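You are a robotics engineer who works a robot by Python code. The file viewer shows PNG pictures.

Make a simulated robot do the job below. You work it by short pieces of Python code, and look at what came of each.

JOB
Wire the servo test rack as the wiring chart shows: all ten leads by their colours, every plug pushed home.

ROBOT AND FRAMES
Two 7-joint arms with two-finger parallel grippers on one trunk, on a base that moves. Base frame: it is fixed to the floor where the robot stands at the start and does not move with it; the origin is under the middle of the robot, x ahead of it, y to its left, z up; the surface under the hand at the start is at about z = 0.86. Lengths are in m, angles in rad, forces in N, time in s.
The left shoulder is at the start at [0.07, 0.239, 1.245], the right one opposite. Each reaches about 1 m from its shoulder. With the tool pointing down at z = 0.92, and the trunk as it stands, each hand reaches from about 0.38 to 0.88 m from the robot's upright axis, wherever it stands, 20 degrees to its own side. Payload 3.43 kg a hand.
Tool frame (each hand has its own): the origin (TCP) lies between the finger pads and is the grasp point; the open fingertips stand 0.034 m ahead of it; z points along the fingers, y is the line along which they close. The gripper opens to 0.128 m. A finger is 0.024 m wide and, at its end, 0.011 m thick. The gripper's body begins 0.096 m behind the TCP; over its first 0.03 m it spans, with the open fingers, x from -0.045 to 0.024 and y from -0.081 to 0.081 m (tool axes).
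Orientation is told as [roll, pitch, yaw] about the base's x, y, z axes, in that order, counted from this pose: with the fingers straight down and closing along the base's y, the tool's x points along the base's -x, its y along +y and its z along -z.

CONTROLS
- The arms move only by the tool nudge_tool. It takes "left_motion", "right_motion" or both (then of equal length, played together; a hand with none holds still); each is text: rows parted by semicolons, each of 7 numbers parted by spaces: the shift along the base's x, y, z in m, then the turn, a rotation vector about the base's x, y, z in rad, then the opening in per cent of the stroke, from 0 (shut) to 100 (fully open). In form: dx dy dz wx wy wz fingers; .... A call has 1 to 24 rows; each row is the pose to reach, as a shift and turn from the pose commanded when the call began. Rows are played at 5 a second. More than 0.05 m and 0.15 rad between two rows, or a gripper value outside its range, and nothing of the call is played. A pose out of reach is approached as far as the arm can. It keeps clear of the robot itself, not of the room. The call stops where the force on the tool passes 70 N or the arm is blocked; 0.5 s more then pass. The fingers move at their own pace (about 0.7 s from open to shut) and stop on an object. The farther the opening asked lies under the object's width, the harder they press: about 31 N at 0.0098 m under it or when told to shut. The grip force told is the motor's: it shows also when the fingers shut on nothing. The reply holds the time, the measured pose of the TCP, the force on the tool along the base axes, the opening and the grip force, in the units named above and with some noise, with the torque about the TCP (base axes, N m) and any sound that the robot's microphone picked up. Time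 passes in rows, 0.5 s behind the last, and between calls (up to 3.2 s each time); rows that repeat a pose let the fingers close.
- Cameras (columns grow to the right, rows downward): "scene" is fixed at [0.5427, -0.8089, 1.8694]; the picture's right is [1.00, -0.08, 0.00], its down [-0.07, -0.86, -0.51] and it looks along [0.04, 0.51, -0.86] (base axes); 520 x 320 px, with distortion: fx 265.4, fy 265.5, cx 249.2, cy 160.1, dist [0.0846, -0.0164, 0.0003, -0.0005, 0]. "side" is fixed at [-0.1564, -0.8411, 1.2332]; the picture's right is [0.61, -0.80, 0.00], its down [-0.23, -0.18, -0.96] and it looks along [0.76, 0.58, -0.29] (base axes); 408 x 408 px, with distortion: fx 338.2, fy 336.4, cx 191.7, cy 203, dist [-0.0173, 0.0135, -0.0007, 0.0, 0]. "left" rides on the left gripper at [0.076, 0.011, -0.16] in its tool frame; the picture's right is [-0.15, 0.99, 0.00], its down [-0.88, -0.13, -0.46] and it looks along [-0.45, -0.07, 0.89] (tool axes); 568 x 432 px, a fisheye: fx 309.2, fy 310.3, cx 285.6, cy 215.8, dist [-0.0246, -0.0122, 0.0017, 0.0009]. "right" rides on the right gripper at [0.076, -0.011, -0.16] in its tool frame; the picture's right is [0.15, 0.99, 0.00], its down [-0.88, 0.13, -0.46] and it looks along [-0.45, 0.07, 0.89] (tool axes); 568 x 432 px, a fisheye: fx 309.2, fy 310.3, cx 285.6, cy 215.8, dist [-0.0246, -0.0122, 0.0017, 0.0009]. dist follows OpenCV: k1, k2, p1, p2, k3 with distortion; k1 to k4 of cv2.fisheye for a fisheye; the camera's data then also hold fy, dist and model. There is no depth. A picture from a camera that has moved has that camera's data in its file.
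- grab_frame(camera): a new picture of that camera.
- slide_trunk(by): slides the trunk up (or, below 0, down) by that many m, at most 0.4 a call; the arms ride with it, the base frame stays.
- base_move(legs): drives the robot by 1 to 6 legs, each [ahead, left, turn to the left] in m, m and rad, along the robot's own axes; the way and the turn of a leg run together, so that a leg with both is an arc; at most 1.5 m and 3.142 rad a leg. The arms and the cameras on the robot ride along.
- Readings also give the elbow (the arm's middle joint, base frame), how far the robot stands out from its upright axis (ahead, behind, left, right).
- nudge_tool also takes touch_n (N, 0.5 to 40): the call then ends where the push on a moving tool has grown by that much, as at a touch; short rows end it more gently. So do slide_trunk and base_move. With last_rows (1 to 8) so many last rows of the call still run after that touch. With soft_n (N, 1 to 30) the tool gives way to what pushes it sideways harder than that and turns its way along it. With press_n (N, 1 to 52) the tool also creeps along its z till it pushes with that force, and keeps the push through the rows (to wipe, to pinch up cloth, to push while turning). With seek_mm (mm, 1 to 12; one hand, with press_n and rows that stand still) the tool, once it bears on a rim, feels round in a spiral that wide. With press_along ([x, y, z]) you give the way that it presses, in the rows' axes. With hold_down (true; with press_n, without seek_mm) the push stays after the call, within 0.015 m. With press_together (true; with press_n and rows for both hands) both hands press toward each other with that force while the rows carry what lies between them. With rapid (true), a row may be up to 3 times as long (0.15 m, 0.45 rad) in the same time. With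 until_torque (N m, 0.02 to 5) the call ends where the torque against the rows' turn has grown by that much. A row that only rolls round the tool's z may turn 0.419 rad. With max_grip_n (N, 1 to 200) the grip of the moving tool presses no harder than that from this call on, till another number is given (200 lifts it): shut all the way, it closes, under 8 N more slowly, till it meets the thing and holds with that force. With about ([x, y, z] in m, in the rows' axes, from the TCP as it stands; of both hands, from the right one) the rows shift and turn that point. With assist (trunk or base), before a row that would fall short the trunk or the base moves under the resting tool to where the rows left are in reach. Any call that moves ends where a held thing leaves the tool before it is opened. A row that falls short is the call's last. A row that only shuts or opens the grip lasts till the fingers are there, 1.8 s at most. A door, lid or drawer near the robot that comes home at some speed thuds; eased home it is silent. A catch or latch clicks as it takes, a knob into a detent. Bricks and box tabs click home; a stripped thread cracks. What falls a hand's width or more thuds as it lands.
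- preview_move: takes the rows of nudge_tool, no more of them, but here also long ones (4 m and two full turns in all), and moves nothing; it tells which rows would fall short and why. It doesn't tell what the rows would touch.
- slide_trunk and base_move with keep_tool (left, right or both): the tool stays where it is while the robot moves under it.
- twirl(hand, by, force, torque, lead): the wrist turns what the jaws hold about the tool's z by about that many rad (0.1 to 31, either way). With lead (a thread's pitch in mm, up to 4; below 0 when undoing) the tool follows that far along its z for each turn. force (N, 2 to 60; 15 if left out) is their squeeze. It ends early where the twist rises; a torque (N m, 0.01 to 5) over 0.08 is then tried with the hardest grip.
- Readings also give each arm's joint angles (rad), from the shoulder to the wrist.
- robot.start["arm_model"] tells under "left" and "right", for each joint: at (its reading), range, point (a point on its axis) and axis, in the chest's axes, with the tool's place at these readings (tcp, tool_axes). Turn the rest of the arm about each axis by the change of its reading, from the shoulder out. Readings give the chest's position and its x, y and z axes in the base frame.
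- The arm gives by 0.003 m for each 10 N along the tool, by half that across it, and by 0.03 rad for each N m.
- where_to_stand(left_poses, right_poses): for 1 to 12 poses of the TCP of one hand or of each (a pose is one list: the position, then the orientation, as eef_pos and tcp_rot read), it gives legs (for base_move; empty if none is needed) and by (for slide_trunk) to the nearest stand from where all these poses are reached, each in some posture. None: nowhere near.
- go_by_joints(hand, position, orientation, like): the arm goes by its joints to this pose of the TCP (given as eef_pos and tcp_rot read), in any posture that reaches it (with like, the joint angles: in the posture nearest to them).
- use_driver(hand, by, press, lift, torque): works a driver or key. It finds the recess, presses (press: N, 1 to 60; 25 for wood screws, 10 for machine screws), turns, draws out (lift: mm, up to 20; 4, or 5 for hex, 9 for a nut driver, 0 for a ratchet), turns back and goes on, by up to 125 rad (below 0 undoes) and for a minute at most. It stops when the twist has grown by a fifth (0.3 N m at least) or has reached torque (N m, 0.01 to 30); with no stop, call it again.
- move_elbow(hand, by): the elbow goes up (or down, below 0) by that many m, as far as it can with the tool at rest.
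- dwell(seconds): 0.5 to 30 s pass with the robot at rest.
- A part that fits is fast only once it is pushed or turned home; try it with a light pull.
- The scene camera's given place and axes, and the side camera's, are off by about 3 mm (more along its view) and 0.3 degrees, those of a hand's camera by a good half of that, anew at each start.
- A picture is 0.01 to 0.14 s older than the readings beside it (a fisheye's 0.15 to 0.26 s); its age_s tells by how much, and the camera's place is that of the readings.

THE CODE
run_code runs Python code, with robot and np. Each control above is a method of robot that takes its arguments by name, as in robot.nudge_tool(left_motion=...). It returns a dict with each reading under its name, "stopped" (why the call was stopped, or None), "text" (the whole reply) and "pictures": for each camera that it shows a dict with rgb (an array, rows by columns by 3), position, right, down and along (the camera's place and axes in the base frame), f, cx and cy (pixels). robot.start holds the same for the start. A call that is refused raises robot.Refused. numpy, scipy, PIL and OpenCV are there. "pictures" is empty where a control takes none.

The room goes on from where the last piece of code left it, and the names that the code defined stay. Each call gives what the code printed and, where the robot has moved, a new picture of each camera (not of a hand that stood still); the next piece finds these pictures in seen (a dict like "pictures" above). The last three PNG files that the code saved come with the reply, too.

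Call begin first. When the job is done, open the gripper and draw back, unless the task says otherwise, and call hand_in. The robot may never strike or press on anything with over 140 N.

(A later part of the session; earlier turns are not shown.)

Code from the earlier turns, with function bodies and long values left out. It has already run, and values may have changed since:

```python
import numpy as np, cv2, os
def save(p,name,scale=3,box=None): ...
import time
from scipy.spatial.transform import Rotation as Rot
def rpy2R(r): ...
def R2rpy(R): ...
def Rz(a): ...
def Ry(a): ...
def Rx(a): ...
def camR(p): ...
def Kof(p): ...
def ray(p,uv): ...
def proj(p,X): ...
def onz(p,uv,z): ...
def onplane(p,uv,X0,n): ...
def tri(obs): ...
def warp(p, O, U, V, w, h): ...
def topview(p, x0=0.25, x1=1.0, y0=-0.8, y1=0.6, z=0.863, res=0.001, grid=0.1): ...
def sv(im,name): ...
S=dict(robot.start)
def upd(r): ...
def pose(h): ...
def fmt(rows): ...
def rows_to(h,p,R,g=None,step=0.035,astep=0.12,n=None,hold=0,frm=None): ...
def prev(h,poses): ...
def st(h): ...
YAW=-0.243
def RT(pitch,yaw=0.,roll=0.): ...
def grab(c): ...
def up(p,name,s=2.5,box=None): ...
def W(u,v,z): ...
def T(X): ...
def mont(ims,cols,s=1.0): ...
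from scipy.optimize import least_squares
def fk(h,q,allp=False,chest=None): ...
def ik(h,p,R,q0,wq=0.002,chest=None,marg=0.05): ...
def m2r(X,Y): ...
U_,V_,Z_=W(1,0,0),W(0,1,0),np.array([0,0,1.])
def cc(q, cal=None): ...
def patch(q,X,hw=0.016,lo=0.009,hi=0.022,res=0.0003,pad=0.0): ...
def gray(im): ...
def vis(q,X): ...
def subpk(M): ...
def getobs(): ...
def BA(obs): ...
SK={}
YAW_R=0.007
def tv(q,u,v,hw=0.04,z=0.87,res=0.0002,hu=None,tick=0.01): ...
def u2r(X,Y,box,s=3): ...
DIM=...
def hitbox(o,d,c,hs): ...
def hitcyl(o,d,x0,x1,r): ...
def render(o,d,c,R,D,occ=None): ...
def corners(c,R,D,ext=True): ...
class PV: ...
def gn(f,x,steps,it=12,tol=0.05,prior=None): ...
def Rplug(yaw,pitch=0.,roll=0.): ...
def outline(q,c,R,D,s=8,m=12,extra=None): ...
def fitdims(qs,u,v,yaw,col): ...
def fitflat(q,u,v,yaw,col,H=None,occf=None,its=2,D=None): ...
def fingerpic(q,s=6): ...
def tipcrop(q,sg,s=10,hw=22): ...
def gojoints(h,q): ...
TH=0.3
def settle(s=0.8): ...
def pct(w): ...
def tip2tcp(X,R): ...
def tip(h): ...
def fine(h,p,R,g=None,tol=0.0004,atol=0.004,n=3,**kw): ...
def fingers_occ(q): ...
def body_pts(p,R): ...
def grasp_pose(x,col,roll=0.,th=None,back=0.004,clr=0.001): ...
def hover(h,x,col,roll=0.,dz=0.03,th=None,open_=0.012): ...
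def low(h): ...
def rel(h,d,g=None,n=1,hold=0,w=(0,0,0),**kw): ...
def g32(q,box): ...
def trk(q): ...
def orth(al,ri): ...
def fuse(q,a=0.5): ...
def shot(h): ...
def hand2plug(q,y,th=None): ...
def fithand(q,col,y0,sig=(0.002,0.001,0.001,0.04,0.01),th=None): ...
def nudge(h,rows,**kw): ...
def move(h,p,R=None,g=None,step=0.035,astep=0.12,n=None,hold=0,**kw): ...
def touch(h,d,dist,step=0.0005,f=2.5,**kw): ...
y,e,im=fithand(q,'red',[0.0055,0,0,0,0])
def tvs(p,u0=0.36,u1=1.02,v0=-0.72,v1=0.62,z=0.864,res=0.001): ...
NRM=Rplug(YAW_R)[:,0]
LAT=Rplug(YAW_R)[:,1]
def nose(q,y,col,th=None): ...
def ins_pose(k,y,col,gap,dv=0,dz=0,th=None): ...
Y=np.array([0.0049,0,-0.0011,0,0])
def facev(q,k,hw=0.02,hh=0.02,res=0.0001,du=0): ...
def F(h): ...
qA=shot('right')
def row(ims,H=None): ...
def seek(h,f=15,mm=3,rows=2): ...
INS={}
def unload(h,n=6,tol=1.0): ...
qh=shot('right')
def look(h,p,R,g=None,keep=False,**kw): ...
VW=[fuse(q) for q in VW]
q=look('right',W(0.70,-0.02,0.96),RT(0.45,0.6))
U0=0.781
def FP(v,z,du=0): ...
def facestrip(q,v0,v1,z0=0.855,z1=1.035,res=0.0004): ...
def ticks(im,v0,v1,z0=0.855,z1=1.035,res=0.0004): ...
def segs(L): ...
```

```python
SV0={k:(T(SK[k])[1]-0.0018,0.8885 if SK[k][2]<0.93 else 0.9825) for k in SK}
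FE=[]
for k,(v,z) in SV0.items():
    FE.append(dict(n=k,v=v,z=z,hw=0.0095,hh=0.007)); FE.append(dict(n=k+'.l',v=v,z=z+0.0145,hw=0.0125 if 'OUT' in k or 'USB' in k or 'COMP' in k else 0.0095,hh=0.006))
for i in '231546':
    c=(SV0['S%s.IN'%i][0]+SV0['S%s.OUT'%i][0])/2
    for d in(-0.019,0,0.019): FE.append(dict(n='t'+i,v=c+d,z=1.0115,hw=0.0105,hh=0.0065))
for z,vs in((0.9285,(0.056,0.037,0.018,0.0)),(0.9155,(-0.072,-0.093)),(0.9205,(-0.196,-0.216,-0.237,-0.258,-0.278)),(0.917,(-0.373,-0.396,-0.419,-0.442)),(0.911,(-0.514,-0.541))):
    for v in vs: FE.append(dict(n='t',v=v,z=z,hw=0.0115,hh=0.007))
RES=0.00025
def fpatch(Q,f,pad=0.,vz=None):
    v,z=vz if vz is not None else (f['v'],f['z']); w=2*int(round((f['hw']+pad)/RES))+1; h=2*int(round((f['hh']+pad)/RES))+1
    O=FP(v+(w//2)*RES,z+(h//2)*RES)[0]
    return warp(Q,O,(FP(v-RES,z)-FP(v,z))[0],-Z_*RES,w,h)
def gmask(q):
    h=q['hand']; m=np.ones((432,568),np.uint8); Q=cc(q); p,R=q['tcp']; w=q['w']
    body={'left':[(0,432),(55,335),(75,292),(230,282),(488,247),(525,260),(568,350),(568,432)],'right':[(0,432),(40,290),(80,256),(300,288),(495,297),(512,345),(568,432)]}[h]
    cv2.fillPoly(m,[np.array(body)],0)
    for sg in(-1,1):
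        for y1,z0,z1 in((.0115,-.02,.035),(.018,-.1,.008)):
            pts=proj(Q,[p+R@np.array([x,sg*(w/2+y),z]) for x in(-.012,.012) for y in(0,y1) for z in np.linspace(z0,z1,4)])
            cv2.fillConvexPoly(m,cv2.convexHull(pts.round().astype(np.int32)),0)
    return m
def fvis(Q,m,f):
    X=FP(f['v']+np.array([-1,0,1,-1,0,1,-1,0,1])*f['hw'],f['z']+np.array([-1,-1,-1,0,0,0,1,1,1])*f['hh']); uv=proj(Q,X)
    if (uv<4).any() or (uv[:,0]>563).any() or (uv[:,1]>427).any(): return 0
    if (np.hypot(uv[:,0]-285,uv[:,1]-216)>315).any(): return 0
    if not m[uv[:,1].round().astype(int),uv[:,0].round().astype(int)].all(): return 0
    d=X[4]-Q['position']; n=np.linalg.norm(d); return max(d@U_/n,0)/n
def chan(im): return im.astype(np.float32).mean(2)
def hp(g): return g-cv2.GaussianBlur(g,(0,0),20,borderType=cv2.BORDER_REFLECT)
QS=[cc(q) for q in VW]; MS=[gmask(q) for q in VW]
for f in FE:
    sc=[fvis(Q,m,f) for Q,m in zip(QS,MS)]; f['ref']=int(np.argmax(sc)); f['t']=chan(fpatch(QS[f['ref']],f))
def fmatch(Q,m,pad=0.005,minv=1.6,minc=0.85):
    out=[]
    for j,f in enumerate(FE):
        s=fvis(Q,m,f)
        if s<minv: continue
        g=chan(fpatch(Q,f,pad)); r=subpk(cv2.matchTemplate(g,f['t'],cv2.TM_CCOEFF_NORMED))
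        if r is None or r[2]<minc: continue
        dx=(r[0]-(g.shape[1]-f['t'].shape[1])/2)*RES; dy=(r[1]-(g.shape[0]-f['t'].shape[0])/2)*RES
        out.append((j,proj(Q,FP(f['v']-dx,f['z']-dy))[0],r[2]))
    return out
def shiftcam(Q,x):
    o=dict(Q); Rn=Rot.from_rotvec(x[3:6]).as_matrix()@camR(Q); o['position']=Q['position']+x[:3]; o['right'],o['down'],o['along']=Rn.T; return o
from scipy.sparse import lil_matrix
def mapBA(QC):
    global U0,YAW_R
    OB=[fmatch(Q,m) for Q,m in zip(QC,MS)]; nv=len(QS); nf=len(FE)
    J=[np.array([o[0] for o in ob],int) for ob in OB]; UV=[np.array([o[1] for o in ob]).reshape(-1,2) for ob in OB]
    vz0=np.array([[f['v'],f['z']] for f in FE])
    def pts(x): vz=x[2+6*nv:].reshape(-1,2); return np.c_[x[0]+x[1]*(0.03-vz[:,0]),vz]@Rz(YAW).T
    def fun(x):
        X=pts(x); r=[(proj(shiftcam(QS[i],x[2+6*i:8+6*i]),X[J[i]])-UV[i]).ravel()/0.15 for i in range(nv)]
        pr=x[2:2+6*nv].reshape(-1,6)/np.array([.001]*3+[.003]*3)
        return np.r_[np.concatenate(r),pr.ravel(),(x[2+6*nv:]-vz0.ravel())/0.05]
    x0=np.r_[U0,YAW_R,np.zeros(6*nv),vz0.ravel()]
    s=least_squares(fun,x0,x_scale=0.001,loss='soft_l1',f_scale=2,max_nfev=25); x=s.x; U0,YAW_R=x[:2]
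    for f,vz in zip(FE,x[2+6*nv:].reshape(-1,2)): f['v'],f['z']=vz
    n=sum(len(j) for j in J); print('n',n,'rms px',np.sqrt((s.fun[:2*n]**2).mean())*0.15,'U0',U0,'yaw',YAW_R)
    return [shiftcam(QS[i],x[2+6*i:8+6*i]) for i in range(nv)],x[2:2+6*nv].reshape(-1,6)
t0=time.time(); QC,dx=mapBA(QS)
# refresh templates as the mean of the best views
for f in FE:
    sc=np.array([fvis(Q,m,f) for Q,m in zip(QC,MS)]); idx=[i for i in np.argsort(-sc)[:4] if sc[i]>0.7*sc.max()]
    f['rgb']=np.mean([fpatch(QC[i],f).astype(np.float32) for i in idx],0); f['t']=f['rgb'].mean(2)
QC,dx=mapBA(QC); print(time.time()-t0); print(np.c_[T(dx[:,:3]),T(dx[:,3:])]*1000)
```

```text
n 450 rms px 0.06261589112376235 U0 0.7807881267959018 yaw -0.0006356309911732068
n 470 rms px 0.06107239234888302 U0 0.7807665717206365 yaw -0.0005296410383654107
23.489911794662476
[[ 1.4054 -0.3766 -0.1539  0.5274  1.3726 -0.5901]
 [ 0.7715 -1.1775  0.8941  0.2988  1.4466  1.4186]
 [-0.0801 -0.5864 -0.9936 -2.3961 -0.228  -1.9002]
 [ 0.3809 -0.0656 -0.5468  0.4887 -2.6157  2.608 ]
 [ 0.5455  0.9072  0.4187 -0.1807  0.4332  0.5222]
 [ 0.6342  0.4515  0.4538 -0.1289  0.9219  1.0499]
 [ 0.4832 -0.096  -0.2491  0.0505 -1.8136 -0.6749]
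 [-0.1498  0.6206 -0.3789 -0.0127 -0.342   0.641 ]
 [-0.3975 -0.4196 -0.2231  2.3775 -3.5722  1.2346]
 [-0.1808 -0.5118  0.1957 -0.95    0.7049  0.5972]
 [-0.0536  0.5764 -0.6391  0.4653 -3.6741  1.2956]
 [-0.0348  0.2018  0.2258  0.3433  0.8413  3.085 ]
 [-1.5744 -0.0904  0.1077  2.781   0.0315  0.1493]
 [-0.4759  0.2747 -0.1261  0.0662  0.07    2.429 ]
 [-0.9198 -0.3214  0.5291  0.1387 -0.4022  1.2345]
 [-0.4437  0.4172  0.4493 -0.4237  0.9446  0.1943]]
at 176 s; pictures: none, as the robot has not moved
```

```python
NRM=Rplug(YAW_R)[:,0]; LAT=Rplug(YAW_R)[:,1]
for f in FE:
    if f['n'] in SV0:
        sc=np.array([fvis(Q,m,f) for Q,m in zip(QC,MS)]); idx=[i for i in np.argsort(-sc)[:6] if sc[i]>0.6*sc.max()]
        g=np.mean([chan(fpatch(QC[i],f,0.0)) for i in idx],0).astype(np.float32)
        t=g[::-1,::-1][8:-8,8:-8]; r=subpk(cv2.matchTemplate(g,t.copy(),cv2.TM_CCOEFF_NORMED))
        v=f['v']-(r[0]-8)/2*RES; z=f['z']-(r[1]-8)/2*RES; SK[f['n']]=FP(v,z)[0]; print(f['n'],T(SK[f['n']]),round(r[2],2),len(idx))
def loc(q,verbose=True):
    # camera pose from the rack's face; returns a corrected picture (already calibrated) with tcp
    Q0=cc(q); m=gmask(q); Q=Q0; x=np.zeros(6)
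    for it in range(2):
        ob=fmatch(Q,m,pad=0.005 if it==0 else 0.002,minv=1.2,minc=0.85)
        if len(ob)<3: print('loc: only',len(ob)); return q
        X=np.vstack([FP(FE[o[0]]['v'],FE[o[0]]['z']) for o in ob]); UV=np.array([o[1] for o in ob])
        s=least_squares(lambda x:np.r_[(proj(shiftcam(Q0,x),X)-UV).ravel()/0.12,x/np.array([.001]*3+[.003]*3)],x,x_scale=0.001,loss='soft_l1',f_scale=1.5); x=s.x; Q=shiftcam(Q0,x)
    dR=Rot.from_rotvec(x[3:]).as_matrix(); p,R=q['tcp']; Q['tcp']=(Q['position']+dR@(p-Q0['position']),dR@R); Q['nf']=len(ob)
    C=np.linalg.inv(s.jac.T@s.jac); a=Q['tcp'][0]+0.034*Q['tcp'][1][:,2]-Q['position']; Jt=np.c_[np.eye(3),-np.array([[0,-a[2],a[1]],[a[2],0,-a[0]],[-a[1],a[0],0]])]
    sd=np.sqrt(np.diag(Rz(-YAW)@Jt@C@Jt.T@Rz(YAW)))
    if verbose: print('loc n=%d rms=%.2f'%(len(ob),np.sqrt((s.fun[:-6]**2).mean())*0.12),'tip shift mm',(T(Q['tcp'][0]+0.034*Q['tcp'][1][:,2]-p-0.034*R[:,2])*1000).round(1),'sd',(sd*1000).round(2))
    return Q
for nm,qq in(('before',qA),('home',qh)):
    Q=loc(qq); print(nm,(T(nose(Q,Y,'red')-SK['POWER.OUT'])*1000).round(2),R2rpy(Q['tcp'][1]))
print(fithand(loc(qA),'red',Y)[:2])
```

```text
POWER.OUT [0.7808 0.0279 0.8894] 0.98 6
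FUSE.IN [ 0.7807 -0.0621  0.8896] 0.99 6
FUSE.OUT [ 0.7807 -0.1022  0.8897] 0.99 6
BUS.DC [ 0.7807 -0.1772  0.8899] 0.99 6
BUS.A [ 0.7806 -0.2172  0.89  ] 0.99 6
BUS.B [ 0.7806 -0.2571  0.8901] 0.99 6
Traceback (most recent call last):
  File "code40", line 8, in <module>
    v=f['v']-(r[0]-8)/2*RES; z=f['z']-(r[1]-8)/2*RES; SK[f['n']]=FP(v,z)[0]; print(f['n'],T(SK[f['n']]),round(r[2],2),len(idx))
              ~^^^
TypeError: 'NoneType' object is not subscriptable
at 176 s; pictures: none, as the robot has not moved
```

```python
for f in FE:
    if f['n'] in SV0:
        sc=np.array([fvis(Q,m,f) for Q,m in zip(QC,MS)]); idx=[i for i in np.argsort(-sc)[:6] if sc[i]>0.6*sc.max()]
        v,z=f['v'],f['z']
        for it in range(2):
            g=np.mean([chan(fpatch(QC[i],f,0.004,(v,z))) for i in idx],0).astype(np.float32)
            t=g[::-1,::-1][20:-20,20:-20]; r=subpk(cv2.matchTemplate(g,t.copy(),cv2.TM_CCOEFF_NORMED))
            v=v-(r[0]-20)/2*RES; z=z-(r[1]-20)/2*RES
        SK[f['n']]=FP(v,z)[0]; print(f['n'],T(SK[f['n']]),round(r[2],2),len(idx))
def loc(q,verbose=True):
    Q0=cc(q); m=gmask(q); Q=Q0; x=np.zeros(6)
    for it in range(2):
        ob=fmatch(Q,m,pad=0.005 if it==0 else 0.002,minv=1.2,minc=0.85)
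        if len(ob)<3: print('loc: only',len(ob)); return q
        X=np.vstack([FP(FE[o[0]]['v'],FE[o[0]]['z']) for o in ob]); UV=np.array([o[1] for o in ob])
        s=least_squares(lambda x:np.r_[(proj(shiftcam(Q0,x),X)-UV).ravel()/0.12,x/np.array([.001]*3+[.003]*3)],x,x_scale=0.001,loss='soft_l1',f_scale=1.5); x=s.x; Q=shiftcam(Q0,x)
    dR=Rot.from_rotvec(x[3:]).as_matrix(); p,R=q['tcp']; Q['tcp']=(Q['position']+dR@(p-Q0['position']),dR@R); Q['nf']=len(ob)
    C=np.linalg.inv(s.jac.T@s.jac); a=Q['tcp'][0]+0.034*Q['tcp'][1][:,2]-Q['position']; Jt=np.c_[np.eye(3),-np.array([[0,-a[2],a[1]],[a[2],0,-a[0]],[-a[1],a[0],0]])]
    sd=np.sqrt(np.diag(Rz(-YAW)@Jt@C@Jt.T@Rz(YAW)))
    if verbose: print('loc n=%d rms=%.2f'%(len(ob),np.sqrt((s.fun[:-6]**2).mean())*0.12),'tip shift mm',(T(Q['tcp'][0]+0.034*Q['tcp'][1][:,2]-p-0.034*R[:,2])*1000).round(1),'sd',(sd*1000).round(2))
    return Q
for nm,qq in(('before',qA),('home',qh)):
    Q=loc(qq); print(nm,(T(nose(Q,Y,'red')-SK['POWER.OUT'])*1000).round(2),R2rpy(Q['tcp'][1]))
print(fithand(loc(qA),'red',Y)[:2]); y,e,im=fithand(loc(qh),'red',Y); print(y,e); sv(im,'a.png')
```

```text
POWER.OUT [0.7808 0.0279 0.8895] 0.98 6
FUSE.IN [ 0.7807 -0.0621  0.8897] 0.99 6
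FUSE.OUT [ 0.7807 -0.1022  0.8897] 0.99 6
BUS.DC [ 0.7807 -0.1772  0.8899] 0.98 6
BUS.A [ 0.7806 -0.2172  0.8899] 0.99 6
BUS.B [ 0.7806 -0.2571  0.8901] 0.99 6
Traceback (most recent call last):
  File "code41", line 9, in <module>
    v=v-(r[0]-20)/2*RES; z=z-(r[1]-20)/2*RES
         ~^^^
TypeError: 'NoneType' object is not subscriptable
at 176 s; pictures: none, as the robot has not moved
```

```python
ims=[]
for f in FE:
    if f['n'] in SV0:
        im=cv2.resize(f['rgb'].astype(np.uint8),None,fx=3,fy=3); cv2.putText(im,f['n'],(3,15),0,0.5,(255,255,0),1); ims.append(im)
        print(f['n'],round(f['v'],4),round(f['z'],4),np.round(SV0[f['n']],4))
sv(mont(ims,6),'a.png')
```

```text
POWER.OUT 0.0277 0.8888 [0.0282 0.8885]
FUSE.IN -0.0623 0.8898 [-0.0613  0.8885]
FUSE.OUT -0.1019 0.8901 [-0.1013  0.8885]
BUS.DC -0.1768 0.8894 [-0.176   0.8885]
BUS.A -0.2165 0.8896 [-0.216   0.8885]
BUS.B -0.2563 0.8899 [-0.2562  0.8885]
BUS.USB -0.294 0.8912 [-0.2959  0.8885]
COMP.ARM -0.3803 0.8907 [-0.3816  0.8885]
COMP.CAM -0.4297 0.8902 [-0.4296  0.8885]
CAM.USB -0.5247 0.8906 [-0.5261  0.8885]
S2.IN 0.0321 0.9824 [0.0327 0.9825]
S2.OUT -0.0033 0.9824 [-0.003   0.9825]
S3.IN -0.073 0.9833 [-0.072   0.9825]
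S3.OUT -0.1082 0.9834 [-0.1076  0.9825]
S1.IN -0.1751 0.9828 [-0.1743  0.9825]
S1.OUT -0.212 0.9828 [-0.2116  0.9825]
S5.IN -0.2813 0.9831 [-0.2813  0.9825]
S5.OUT -0.3162 0.9832 [-0.3166  0.9825]
S4.IN -0.3844 0.9834 [-0.3857  0.9825]
S4.OUT -0.4216 0.9829 [-0.4215  0.9825]
S6.IN -0.4899 0.983 [-0.4906  0.9825]
S6.OUT -0.5247 0.9831 [-0.526   0.9825]
at 176 s; pictures: a.png
```

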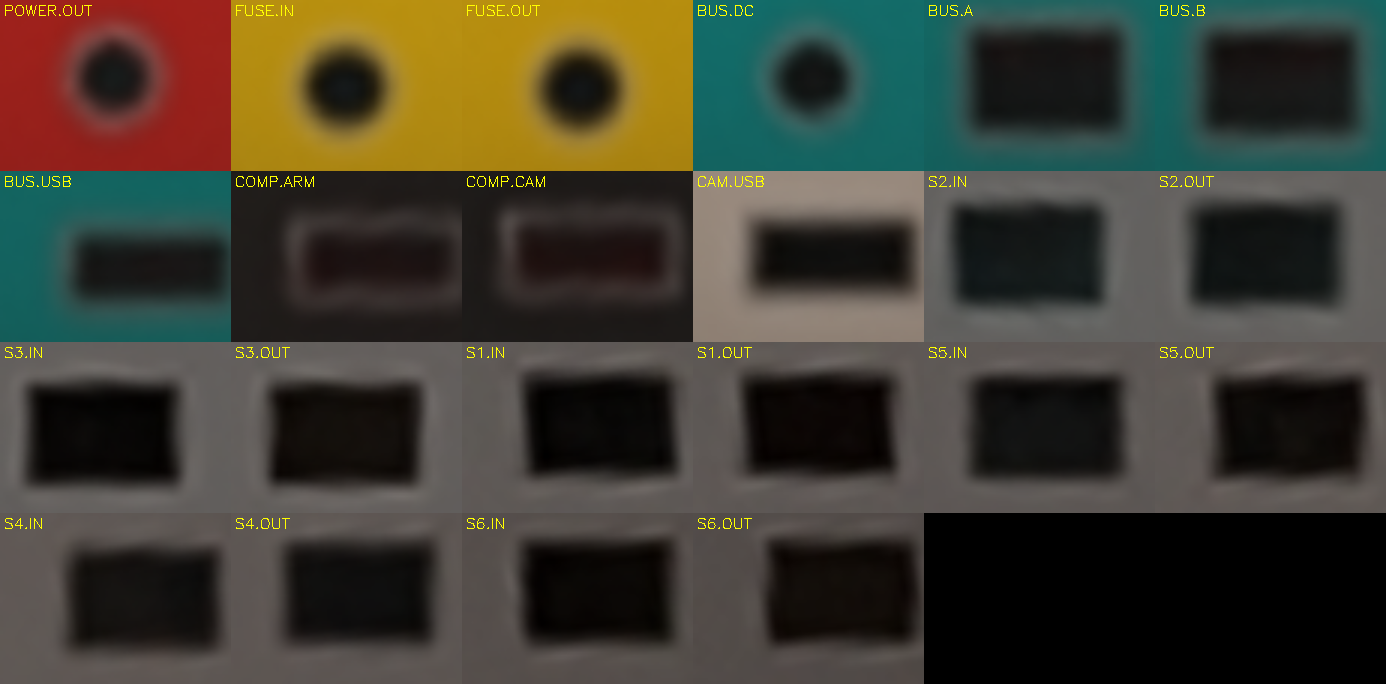

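```python
G0={'BUS.USB':-0.2971,'COMP.ARM':-0.3825,'COMP.CAM':-0.4305,'CAM.USB':-0.5265,'S5.OUT':-0.318,'S4.IN':-0.387,'S6.OUT':-0.527,'S1.IN':-0.177}
for f in FE:
    if f['n'] in SV0:
        sc=np.array([fvis(Q,m,f) for Q,m in zip(QC,MS)]); idx=[i for i in np.argsort(-sc)[:6] if sc[i]>0.6*sc.max()]
        v,z=G0.get(f['n'],f['v']),f['z']
        for it in range(2):
            g=np.mean([chan(fpatch(QC[i],f,0.004,(v,z))) for i in idx],0).astype(np.float32)
            t=g[::-1,::-1][20:-20,20:-20]; r=subpk(cv2.matchTemplate(g,t.copy(),cv2.TM_CCOEFF_NORMED))
            v=v-(r[0]-20)/2*RES; z=z-(r[1]-20)/2*RES
        SK[f['n']]=FP(v,z)[0]; print(f['n'],T(SK[f['n']]),round(r[2],2),len(idx))
        f['v'],f['z']=v,z; f['rgb']=np.mean([fpatch(QC[i],f).astype(np.float32) for i in idx],0); f['t']=f['rgb'].mean(2)
def loc(q,verbose=True):
    Q0=cc(q); m=gmask(q); Q=Q0; x=np.zeros(6)
    for it in range(2):
        ob=fmatch(Q,m,pad=0.005 if it==0 else 0.002,minv=1.2,minc=0.85)
        if len(ob)<3: print('loc: only',len(ob)); return q
        X=np.vstack([FP(FE[o[0]]['v'],FE[o[0]]['z']) for o in ob]); UV=np.array([o[1] for o in ob])
        s=least_squares(lambda x:np.r_[(proj(shiftcam(Q0,x),X)-UV).ravel()/0.12,x/np.array([.001]*3+[.003]*3)],x,x_scale=0.001,loss='soft_l1',f_scale=1.5); x=s.x; Q=shiftcam(Q0,x)
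    dR=Rot.from_rotvec(x[3:]).as_matrix(); p,R=q['tcp']; Q['tcp']=(Q['position']+dR@(p-Q0['position']),dR@R); Q['nf']=len(ob)
    C=np.linalg.inv(s.jac.T@s.jac); a=Q['tcp'][0]+0.034*Q['tcp'][1][:,2]-Q['position']; Jt=np.c_[np.eye(3),-np.array([[0,-a[2],a[1]],[a[2],0,-a[0]],[-a[1],a[0],0]])]
    sd=np.sqrt(np.diag(Rz(-YAW)@Jt@C@Jt.T@Rz(YAW)))
    if verbose: print('loc n=%d rms=%.2f'%(len(ob),np.sqrt((s.fun[:-6]**2).mean())*0.12),'tip shift mm',(T(Q['tcp'][0]+0.034*Q['tcp'][1][:,2]-p-0.034*R[:,2])*1000).round(1),'sd',(sd*1000).round(2))
    return Q
for nm,qq in(('before',qA),('home',qh)):
    Q=loc(qq); print(nm,(T(nose(Q,Y,'red')-SK['POWER.OUT'])*1000).round(2),R2rpy(Q['tcp'][1]))
print(fithand(loc(qA),'red',Y)[:2]); y,e,im=fithand(loc(qh),'red',Y); print(y,e); sv(im,'a.png')
```

```text
POWER.OUT [0.7808 0.0279 0.8895] 0.98 6
FUSE.IN [ 0.7807 -0.0621  0.8897] 0.99 6
FUSE.OUT [ 0.7807 -0.1022  0.8897] 0.99 6
BUS.DC [ 0.7807 -0.1772  0.8899] 0.98 6
BUS.A [ 0.7806 -0.2172  0.8899] 0.99 6
BUS.B [ 0.7806 -0.2571  0.8901] 0.99 6
BUS.USB [ 0.7806 -0.297   0.8901] 0.99 6
COMP.ARM [ 0.7805 -0.3829  0.8904] 0.94 4
COMP.CAM [ 0.7805 -0.4309  0.8905] 0.95 6
CAM.USB [ 0.7805 -0.5268  0.8906] 1.0 4
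S2.IN [0.7808 0.033  0.9825] 0.99 3
S2.OUT [ 0.7807 -0.0029  0.9826] 0.99 5
S3.IN [ 0.7807 -0.072   0.9827] 1.0 4
S3.OUT [ 0.7807 -0.108   0.9829] 0.99 2
S1.IN [ 0.7807 -0.177   0.983 ] 0.99 2
S1.OUT [ 0.7806 -0.2129  0.983 ] 0.99 1
S5.IN [ 0.7806 -0.2819  0.9832] 1.0 6
S5.OUT [ 0.7806 -0.3178  0.9832] 0.99 1
S4.IN [ 0.7805 -0.3868  0.9833] 1.0 3
S4.OUT [ 0.7805 -0.4227  0.9834] 1.0 3
S6.IN [ 0.7805 -0.4916  0.9836] 0.99 2
S6.OUT [ 0.7805 -0.5275  0.9836] 0.99 2
loc n=11 rms=0.07 tip shift mm [-0.1 -0.1  0.1] sd [0.41 0.15 0.36]
before [-7.93  0.17  1.88] [ 0.0003 -0.307  -0.2374]
loc n=11 rms=0.08 tip shift mm [0.  0.7 0.6] sd [0.39 0.18 0.38]
home [ 9.88  0.36 -0.89] [ 0.0019 -0.3054 -0.2359]
loc n=11 rms=0.07 tip shift mm [-0.1 -0.1  0.1] sd [0.41 0.15 0.36]
(array([ 0.0037,  0.0001, -0.0046, -0.1942,  0.0005]), np.float64(3.474070641706867))
loc n=11 rms=0.08 tip shift mm [0.  0.7 0.6] sd [0.39 0.18 0.38]
[ 0.0044  0.0003 -0.0035 -0.1492  0.0051] 2.808422143138944
at 176 s; pictures: a.png
```

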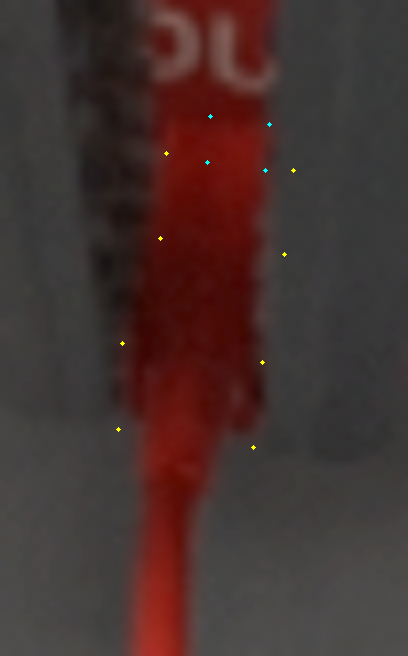

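```python
ZT=0.8603
def hover(h,x,col,roll=0.,dz=0.03,th=None,open_=0.012,D=None,**kw):
    D=D or DIM[col]
    p,R=grasp_pose(x,col,roll,th); q=look(h,p+[0,0,dz],R,g=pct(D['W']+open_),**kw); q['open']=False
    x2,e,im=fitflat(q,*x,col,occf=fingers_occ(q),D=D); print('plug',x2,'rms %.1f'%e,'shift',(x2-np.array(x)))
    return x2,q,im
move('right',W(0.66,-0.08,1.03),RT(0.2,0.3))
q=look('right',W(0.69,-0.2,1.0),RT(0.0,0.0))
sv(tv(q,0.64,-0.14,0.25,z=0.866,res=0.0004,hu=0.16,tick=0.02),'a.png')
```

```text
at 180 s; pictures: scene, right, side, a.png
```

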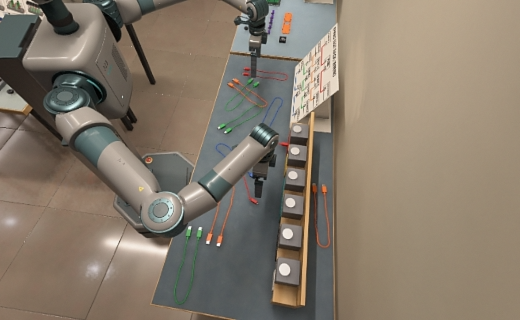

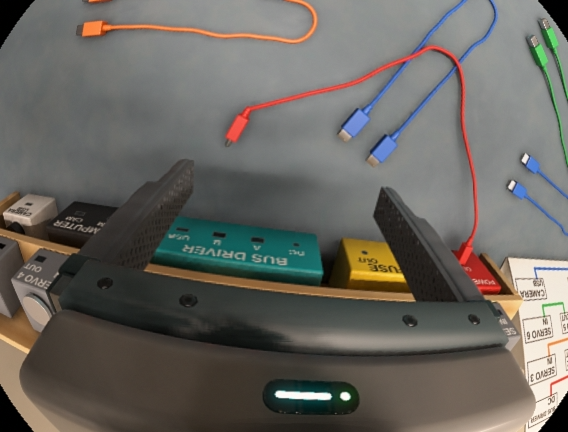

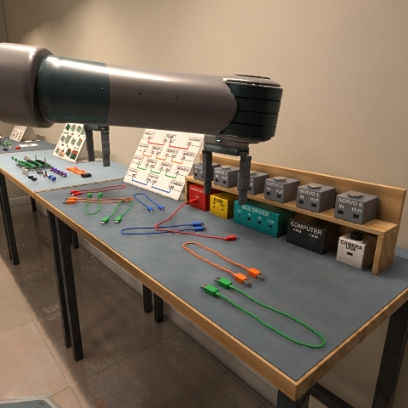

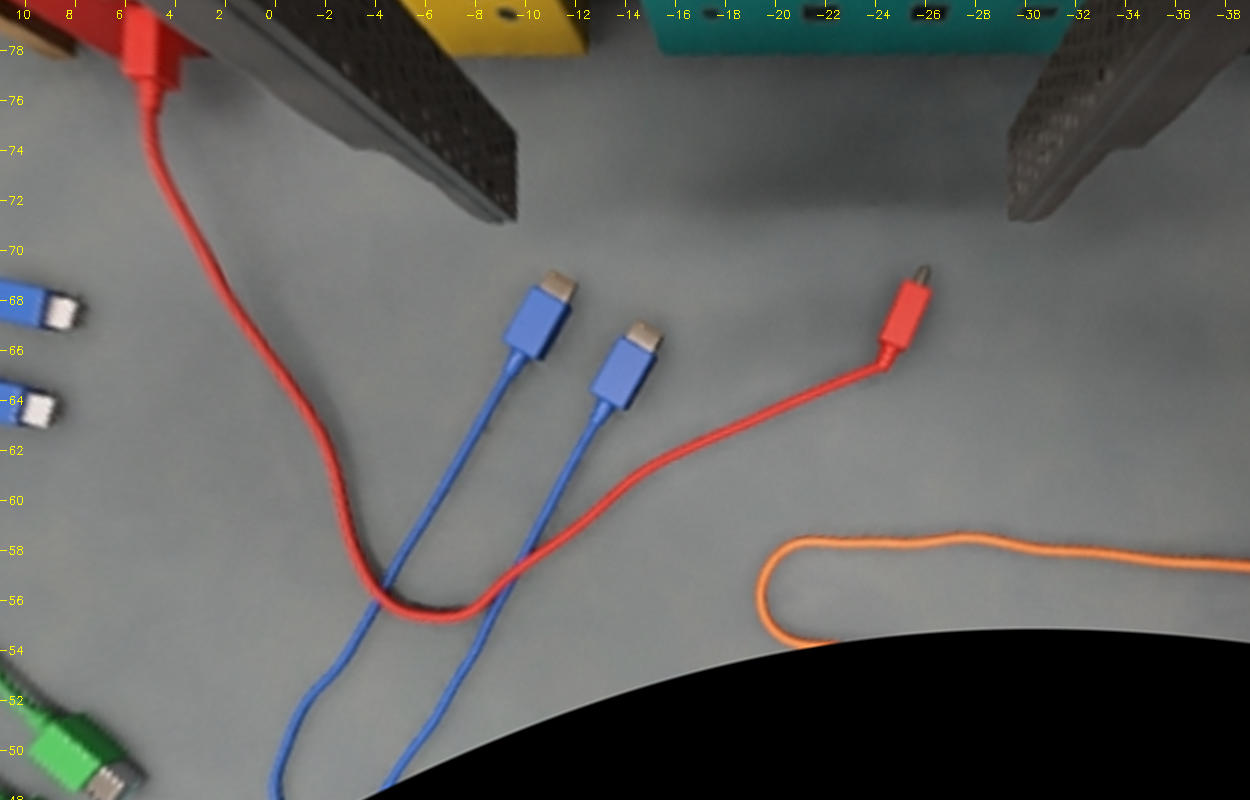

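```python
def H0(col,th=None): return DIM[col]['H']/2-0.012*np.sin(TH if th is None else th)
def grasp(h,x,col,roll=0.,th=None,back=0.004,lift=0.03):
    D=DIM[col]; p,R=grasp_pose(x,col,roll,th,back=back,clr=0.0)
    move(h,p+[0,0,0.012],R,step=0.01); move(h,p+[0,0,0.005],R,n=2,hold=1)
    r=touch(h,[0,0,-1],0.011,f=2.5); lo=low(h)
    print('touch:',r['stopped'] is not None,'low %.4f'%lo)
    if r['stopped'] is None or abs(lo-ZT)>0.003: print('unexpected touch height'); return None
    rel(h,[0,0,0],g=0,hold=4); settle(0.5); w=S[h+'_gripper_width']; print('width',w,'F',F(h),'low %.4f'%low(h))
    if abs(w-D['W'])>0.003: print('unexpected width'); return None
    q0=shot(h); y0,e0,im0=fithand(q0,col,[back,0,H0(col,th),0,0],sig=(0.003,0.001,0.00002,0.001,0.01),th=th); print('on table',y0,'rms %.1f'%e0)
    rel(h,[0,0,lift],n=4,hold=1); settle(0.5); q1=shot(h)
    y1,e1,im1=fithand(q1,col,y0,sig=(0.001,0.001,0.00005,0.05,0.01),th=th); print('lifted  ',y1,'rms %.1f'%e1)
    return y0,y1,row([im0,im1])
x,q,im=hover('right',[0.674,-0.252,-0.42],'red',dz=0.06)
x,q,im=hover('right',x,'red',dz=0.025)
G=grasp('right',x,'red'); sv(row([im,G[2]]),'a.png')
```

```text
plug [ 0.6741 -0.2507 -0.4341] rms 4.9 shift [ 0.0001  0.0013 -0.0141]
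plug [ 0.6747 -0.2515 -0.4423] rms 4.0 shift [ 0.0006 -0.0008 -0.0082]
touch: True low 0.8596
width 0.0106 F [ 0.3 -0.6  0.6] low 0.8597
on table [ 0.0047  0.0001  0.0015 -0.0002  0.0051] rms 5.0
lifted   [ 0.0071 -0.      0.0015 -0.3064  0.0159] rms 3.8
at 193 s; pictures: scene, right, side, a.png
```

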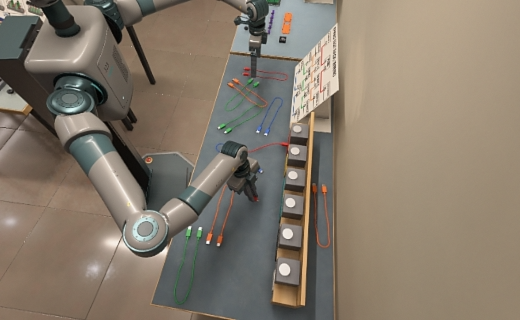

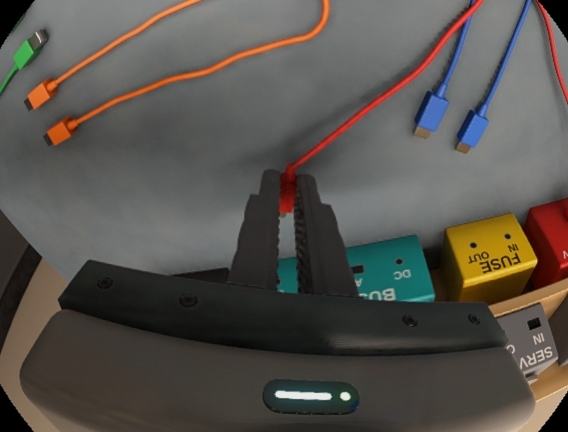

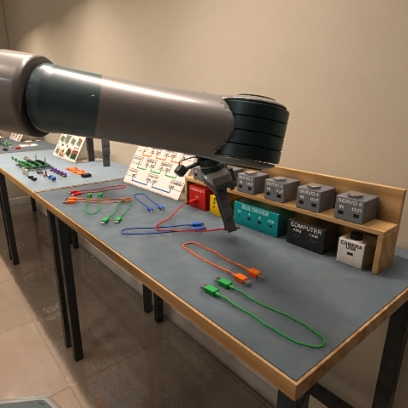

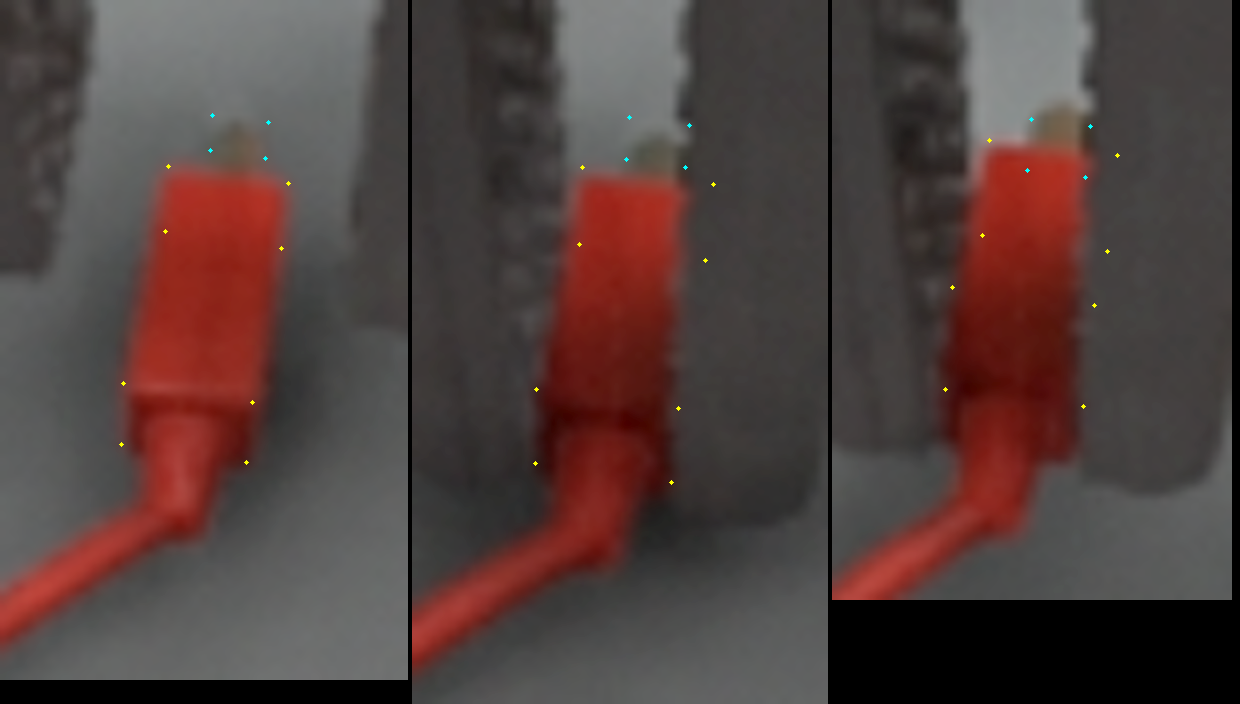

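```python
HB=0.0004
def handcrop(q,s=7):
    b=(262,150,316,236) ; im=cv2.resize(q['rgb'][b[1]:b[3],b[0]:b[2]],None,fx=s,fy=s,interpolation=cv2.INTER_CUBIC); im=(255*(im/255.)**0.65).astype(np.uint8)[::-1,::-1].copy()
    for j in range(0,im.shape[0],5*s): cv2.line(im,(0,j),(25,j),(255,255,0),1); cv2.line(im,(im.shape[1]-25,j),(im.shape[1],j),(255,255,0),1)
    return im
def grasp(h,x,col,roll=0.,th=None,back=0.004,lift=0.03):
    global Y,QG
    D=DIM[col]; p,R=grasp_pose(x,col,roll,th,back=back,clr=0.0)
    move(h,p+[0,0,0.012],R,step=0.01); move(h,p+[0,0,0.005],R,n=2,hold=1)
    r=touch(h,[0,0,-1],0.011,f=2.5); lo=low(h)
    print('touch:',r['stopped'] is not None,'low %.4f'%lo)
    if r['stopped'] is None or abs(lo-ZT)>0.003: raise Exception('unexpected touch height')
    rel(h,[0,0,0],g=0,hold=4); settle(0.5); w=S[h+'_gripper_width']; print('width',w,'F',F(h),'low %.4f'%low(h))
    if abs(w-D['W'])>0.0025: raise Exception('unexpected width')
    q0=shot(h); y0,e0,im0=fithand(q0,col,[back,0,H0(col,th),0,0],sig=(0.002,0.0005,0.00001,0.0002,0.005),th=th); print('on table',y0,'rms %.1f'%e0)
    rel(h,[0,0,lift],n=4,hold=1); settle(0.5); q1=shot(h)
    Y=np.array([y0[0]-0.0004,0,H0(col,th)+HB,0,0]); QG=q0
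    return row([im0,handcrop(q0),handcrop(q1)])
def noseoff(h,k,col,verbose=True):
    q=shot(h); Q=loc(q,verbose); e=T(nose(Q,Y,col)-SK[k]); Rp=hand2plug(Q,Y)[1]
    ang=Rot.from_matrix(Rplug(YAW_R).T@Rp).as_rotvec()
    if verbose: print('  nose mm',(e*1000).round(2),'ang',ang.round(3),'F',F(h))
    return e,ang,Q
def align(h,k,col,gap=0.005,n=5,tol=(0.0003,0.0004),dv=0.,dz=0.):
    for i in range(n):
        settle(0.6); e,ang,Q=noseoff(h,k,col); e=e-np.array([0,dv,dz])
        if abs(e[1])<tol[0] and abs(e[2])<tol[1] and abs(e[0]+gap)<0.002 and np.abs(ang).max()<0.012: break
        if i==n-1: print('not converged'); break
        w=-Rplug(YAW_R)@ang if np.abs(ang).max()>0.008 else np.zeros(3)
        arm=nose(Q,Y,col)-Q['tcp'][0]; d=W(*(np.array([-gap,0,0])-e))*(1 if i==0 else 0.8)-np.cross(w,arm)
        rel(h,d,n=2,hold=1,w=w)
    return e,Q
def approach(h,k,col,via=None):
    p,R=ins_pose(k,Y,col,0.012)
    move(h,p-0.03*NRM+0.012*Z_,R,step=0.015); move(h,p,R,step=0.008,hold=1)
Y=np.array([0.0043,0,H0('red')+HB,0,0]); QG=shot('right')
move('right',W(0.68,-0.18,0.97),RT(TH,-0.2),step=0.015)
approach('right','FUSE.IN','red'); e,Q=align('right','FUSE.IN','red')
sv(row([handcrop(QG),handcrop(Q),facev(Q,'FUSE.IN',0.02,0.03)]),'a.png')
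```

```text
loc n=17 rms=0.07 tip shift mm [-0.1 -0.7 -0.4] sd [0.09 0.08 0.1 ]
  nose mm [-11.61  -0.17  -0.3 ] ang [-0.001 -0.005 -0.001] F [-0.  -0.2  0. ]
loc n=17 rms=0.06 tip shift mm [ 0.2 -0.5  0.4] sd [0.09 0.08 0.08]
  nose mm [-5.01 -0.85 -0.53] ang [-0.001 -0.006 -0.001] F [-0.1  0.1 -0.2]
loc n=17 rms=0.06 tip shift mm [ 0.4 -1.4 -0.1] sd [0.09 0.08 0.08]
  nose mm [-4.96 -0.74  0.27] ang [-0.002 -0.005 -0.001] F [-0.1  0.1 -0.1]
loc n=17 rms=0.07 tip shift mm [-0.5 -0.4 -1. ] sd [0.09 0.08 0.09]
  nose mm [-5.68  0.02  0.12] ang [-0.001 -0.005 -0.001] F [ 0.1 -0.3 -0. ]
at 204 s; pictures: scene, right, side, a.png
```

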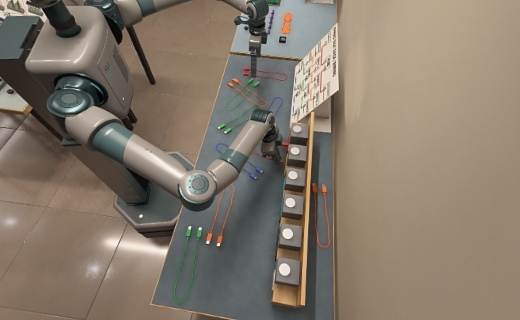

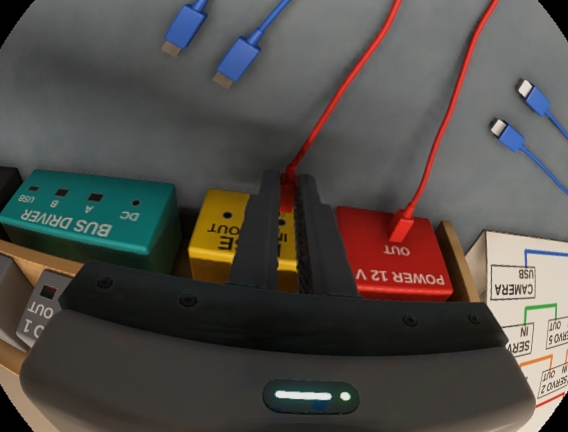

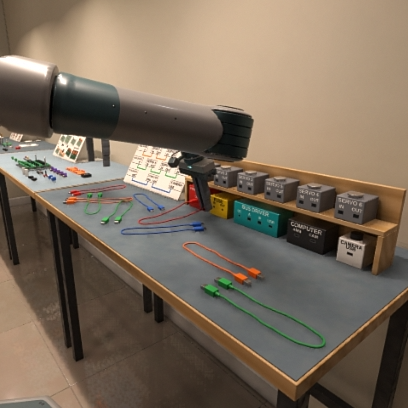

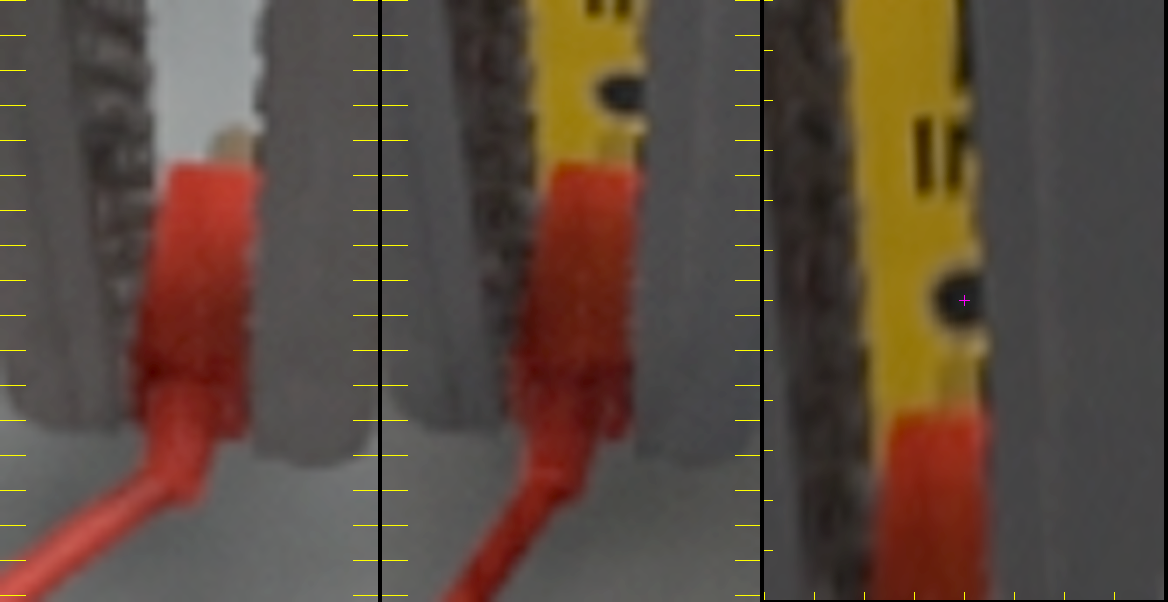

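```python
def enter(h,k,col,dist=0.010,f=4):
    r=touch(h,NRM,dist,step=0.0005 if dist<=0.012 else 0.0007,f=f); settle(0.5); print('enter stopped:',r['stopped'] is not None, r.get('heard'))
    return noseoff(h,k,col)
def push(h,k,col,fmax=18,n=16):
    heard=None
    for i in range(n):
        r=rel(h,0.0015*NRM,n=2,hold=2); f=F(h); heard=heard or r.get('heard')
        print('  push',i,(T(nose(pose(h),Y,col)-SK[k])*1000).round(1),f)
        if f[0]<-fmax or r['stopped'] or (heard and f[0]<-14): break
    return heard
e,ang,Q=enter('right','FUSE.IN','red')
if e[0]>0.003:
    hd=push('right','FUSE.IN','red'); print(hd); e,ang,Q2=noseoff('right','FUSE.IN','red')
    sv(row([handcrop(QG),handcrop(Q),handcrop(Q2)]),'a.png')
else: sv(row([handcrop(QG),handcrop(Q)]),'a.png')
```

```text
enter stopped: True None
loc n=19 rms=0.07 tip shift mm [ 0.1 -1.   0. ] sd [0.08 0.05 0.07]
  nose mm [ 3.49  0.16 -0.42] ang [-0.002 -0.006 -0.002] F [-1.   0.2 -1.3]
  push 0 [ 3.4  1.1 -0.5] [-2.8 -0.3 -2.1]
  push 1 [ 5.1  0.5 -0.3] [-4.6 -0.9 -2. ]
  push 2 [5.4 0.3 0.6] [-6.8 -0.5 -1.7]
  push 3 [ 6.   1.3 -0.5] [-9.2 -0.  -1.6]
  push 4 [ 9.3  0.9 -0.4] [-9.4 -0.5  0.4]
>> heard: snap
  push 5 [ 8.7  1.3 -0.2] [-8.1 -0.4 -1. ]
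  push 6 [ 9.8  0.7 -0.4] [-8.4 -0.1 -1.8]
  push 7 [10.   0.6 -0.4] [-12.1  -0.3  -1.8]
  push 8 [ 9.9  0.6 -0.5] [-16.6  -0.6   0.7]
snap
loc n=20 rms=0.06 tip shift mm [ 0.4 -0.7  0.4] sd [0.07 0.05 0.06]
  nose mm [10.3   0.17 -0.51] ang [-0.003  0.011  0.001] F [-16.6  -0.6   0.7]
at 218 s; pictures: scene, right, side, a.png
```

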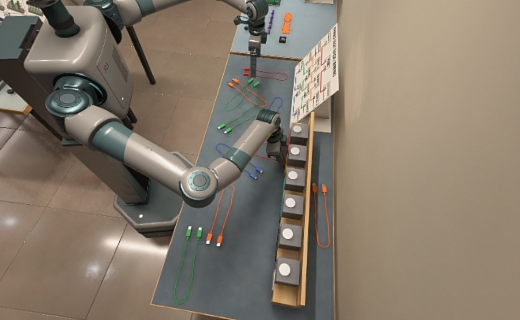

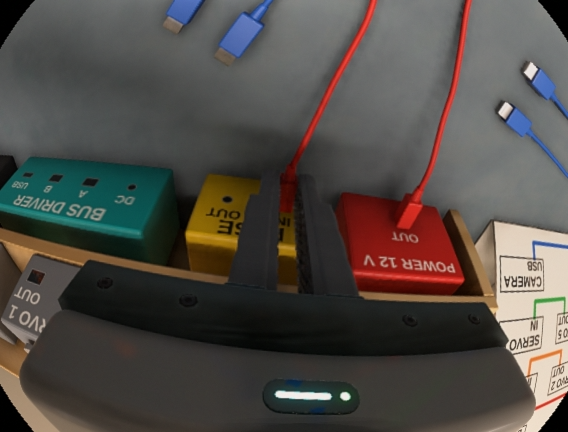

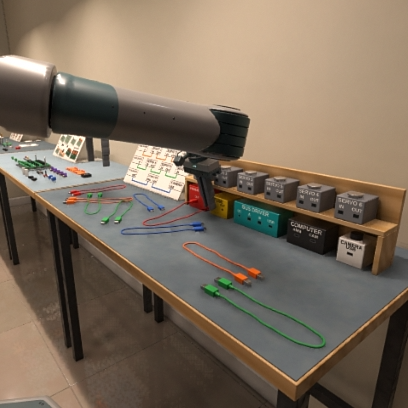

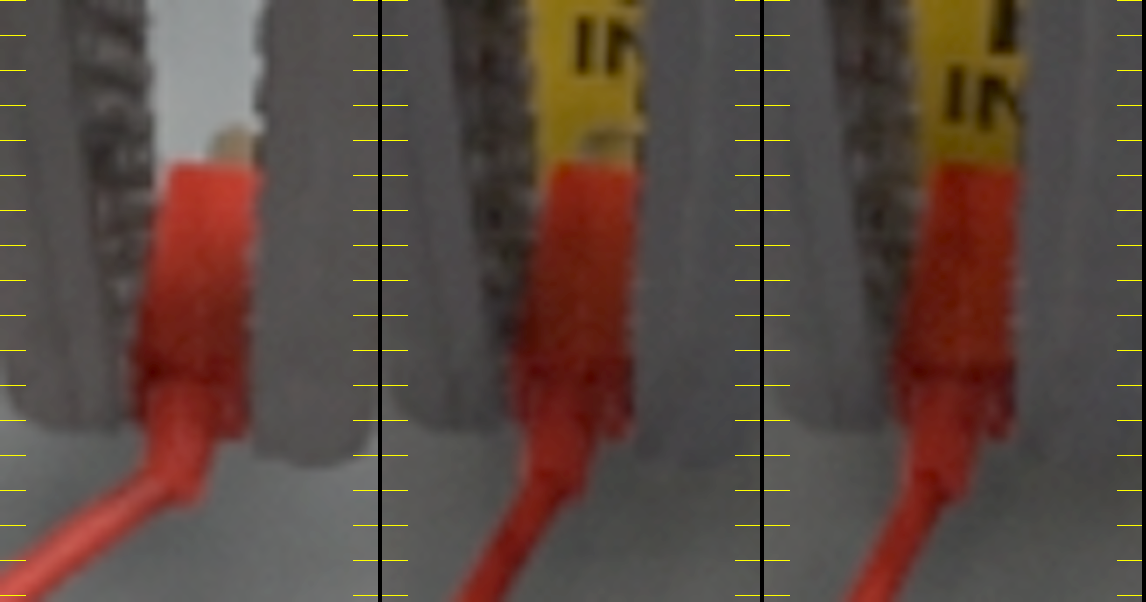

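```python
HB=0.0008; LB=-0.00015
DONE={'POWER.OUT':'red'}
def release(h,k,col,op=0.009):
    f=F(h); rel(h,NRM*f[0]*0.00042,n=3,hold=3); unload(h); settle(0.5)
    e0,ang,Q=noseoff(h,k,col); INS[k]=(Q,Y.copy(),col)
    for i in range(3):
        rel(h,-0.001*NRM,n=2,hold=2); f=F(h)
        if f[0]>1.8: break
    e1,ang,Q1=noseoff(h,k,col,False); print('  pull',f,'gave %.2f mm'%((e0[0]-e1[0])*1000))
    rel(h,NRM*(0.001*(i+1)+0.001),n=2,hold=3); print('  rest',F(h))
    rel(h,[0,0,0],g=pct(DIM[col]['W']+op),hold=4); print('  open',S[h+'_gripper_width'],F(h))
    rel(h,0.028*Z_-0.012*NRM,n=4); DONE[k]=col
    return Q
release('right','FUSE.IN','red')
rel('right',0.04*Z_-0.03*NRM,n=3)
q=look('right',W(0.68,-0.08,1.08),RT(0.05,0.0),g=100)
sv(tv(q,0.62,-0.08,0.33,z=0.866,res=0.0005,hu=0.22,tick=0.02),'a.png')
```

```text
loc n=19 rms=0.06 tip shift mm [-0.2 -1.  -0.1] sd [0.08 0.05 0.06]
  nose mm [10.33  0.12 -0.39] ang [-0.002 -0.007 -0.001] F [-0.1 -0.   0.8]
  pull [2.5 0.1 0.4] gave 0.00 mm
  rest [0.8 0.1 0.8]
  open 0.0208 [-0.  -0.1  0.4]
at 230 s; pictures: scene, right, side, a.png
```

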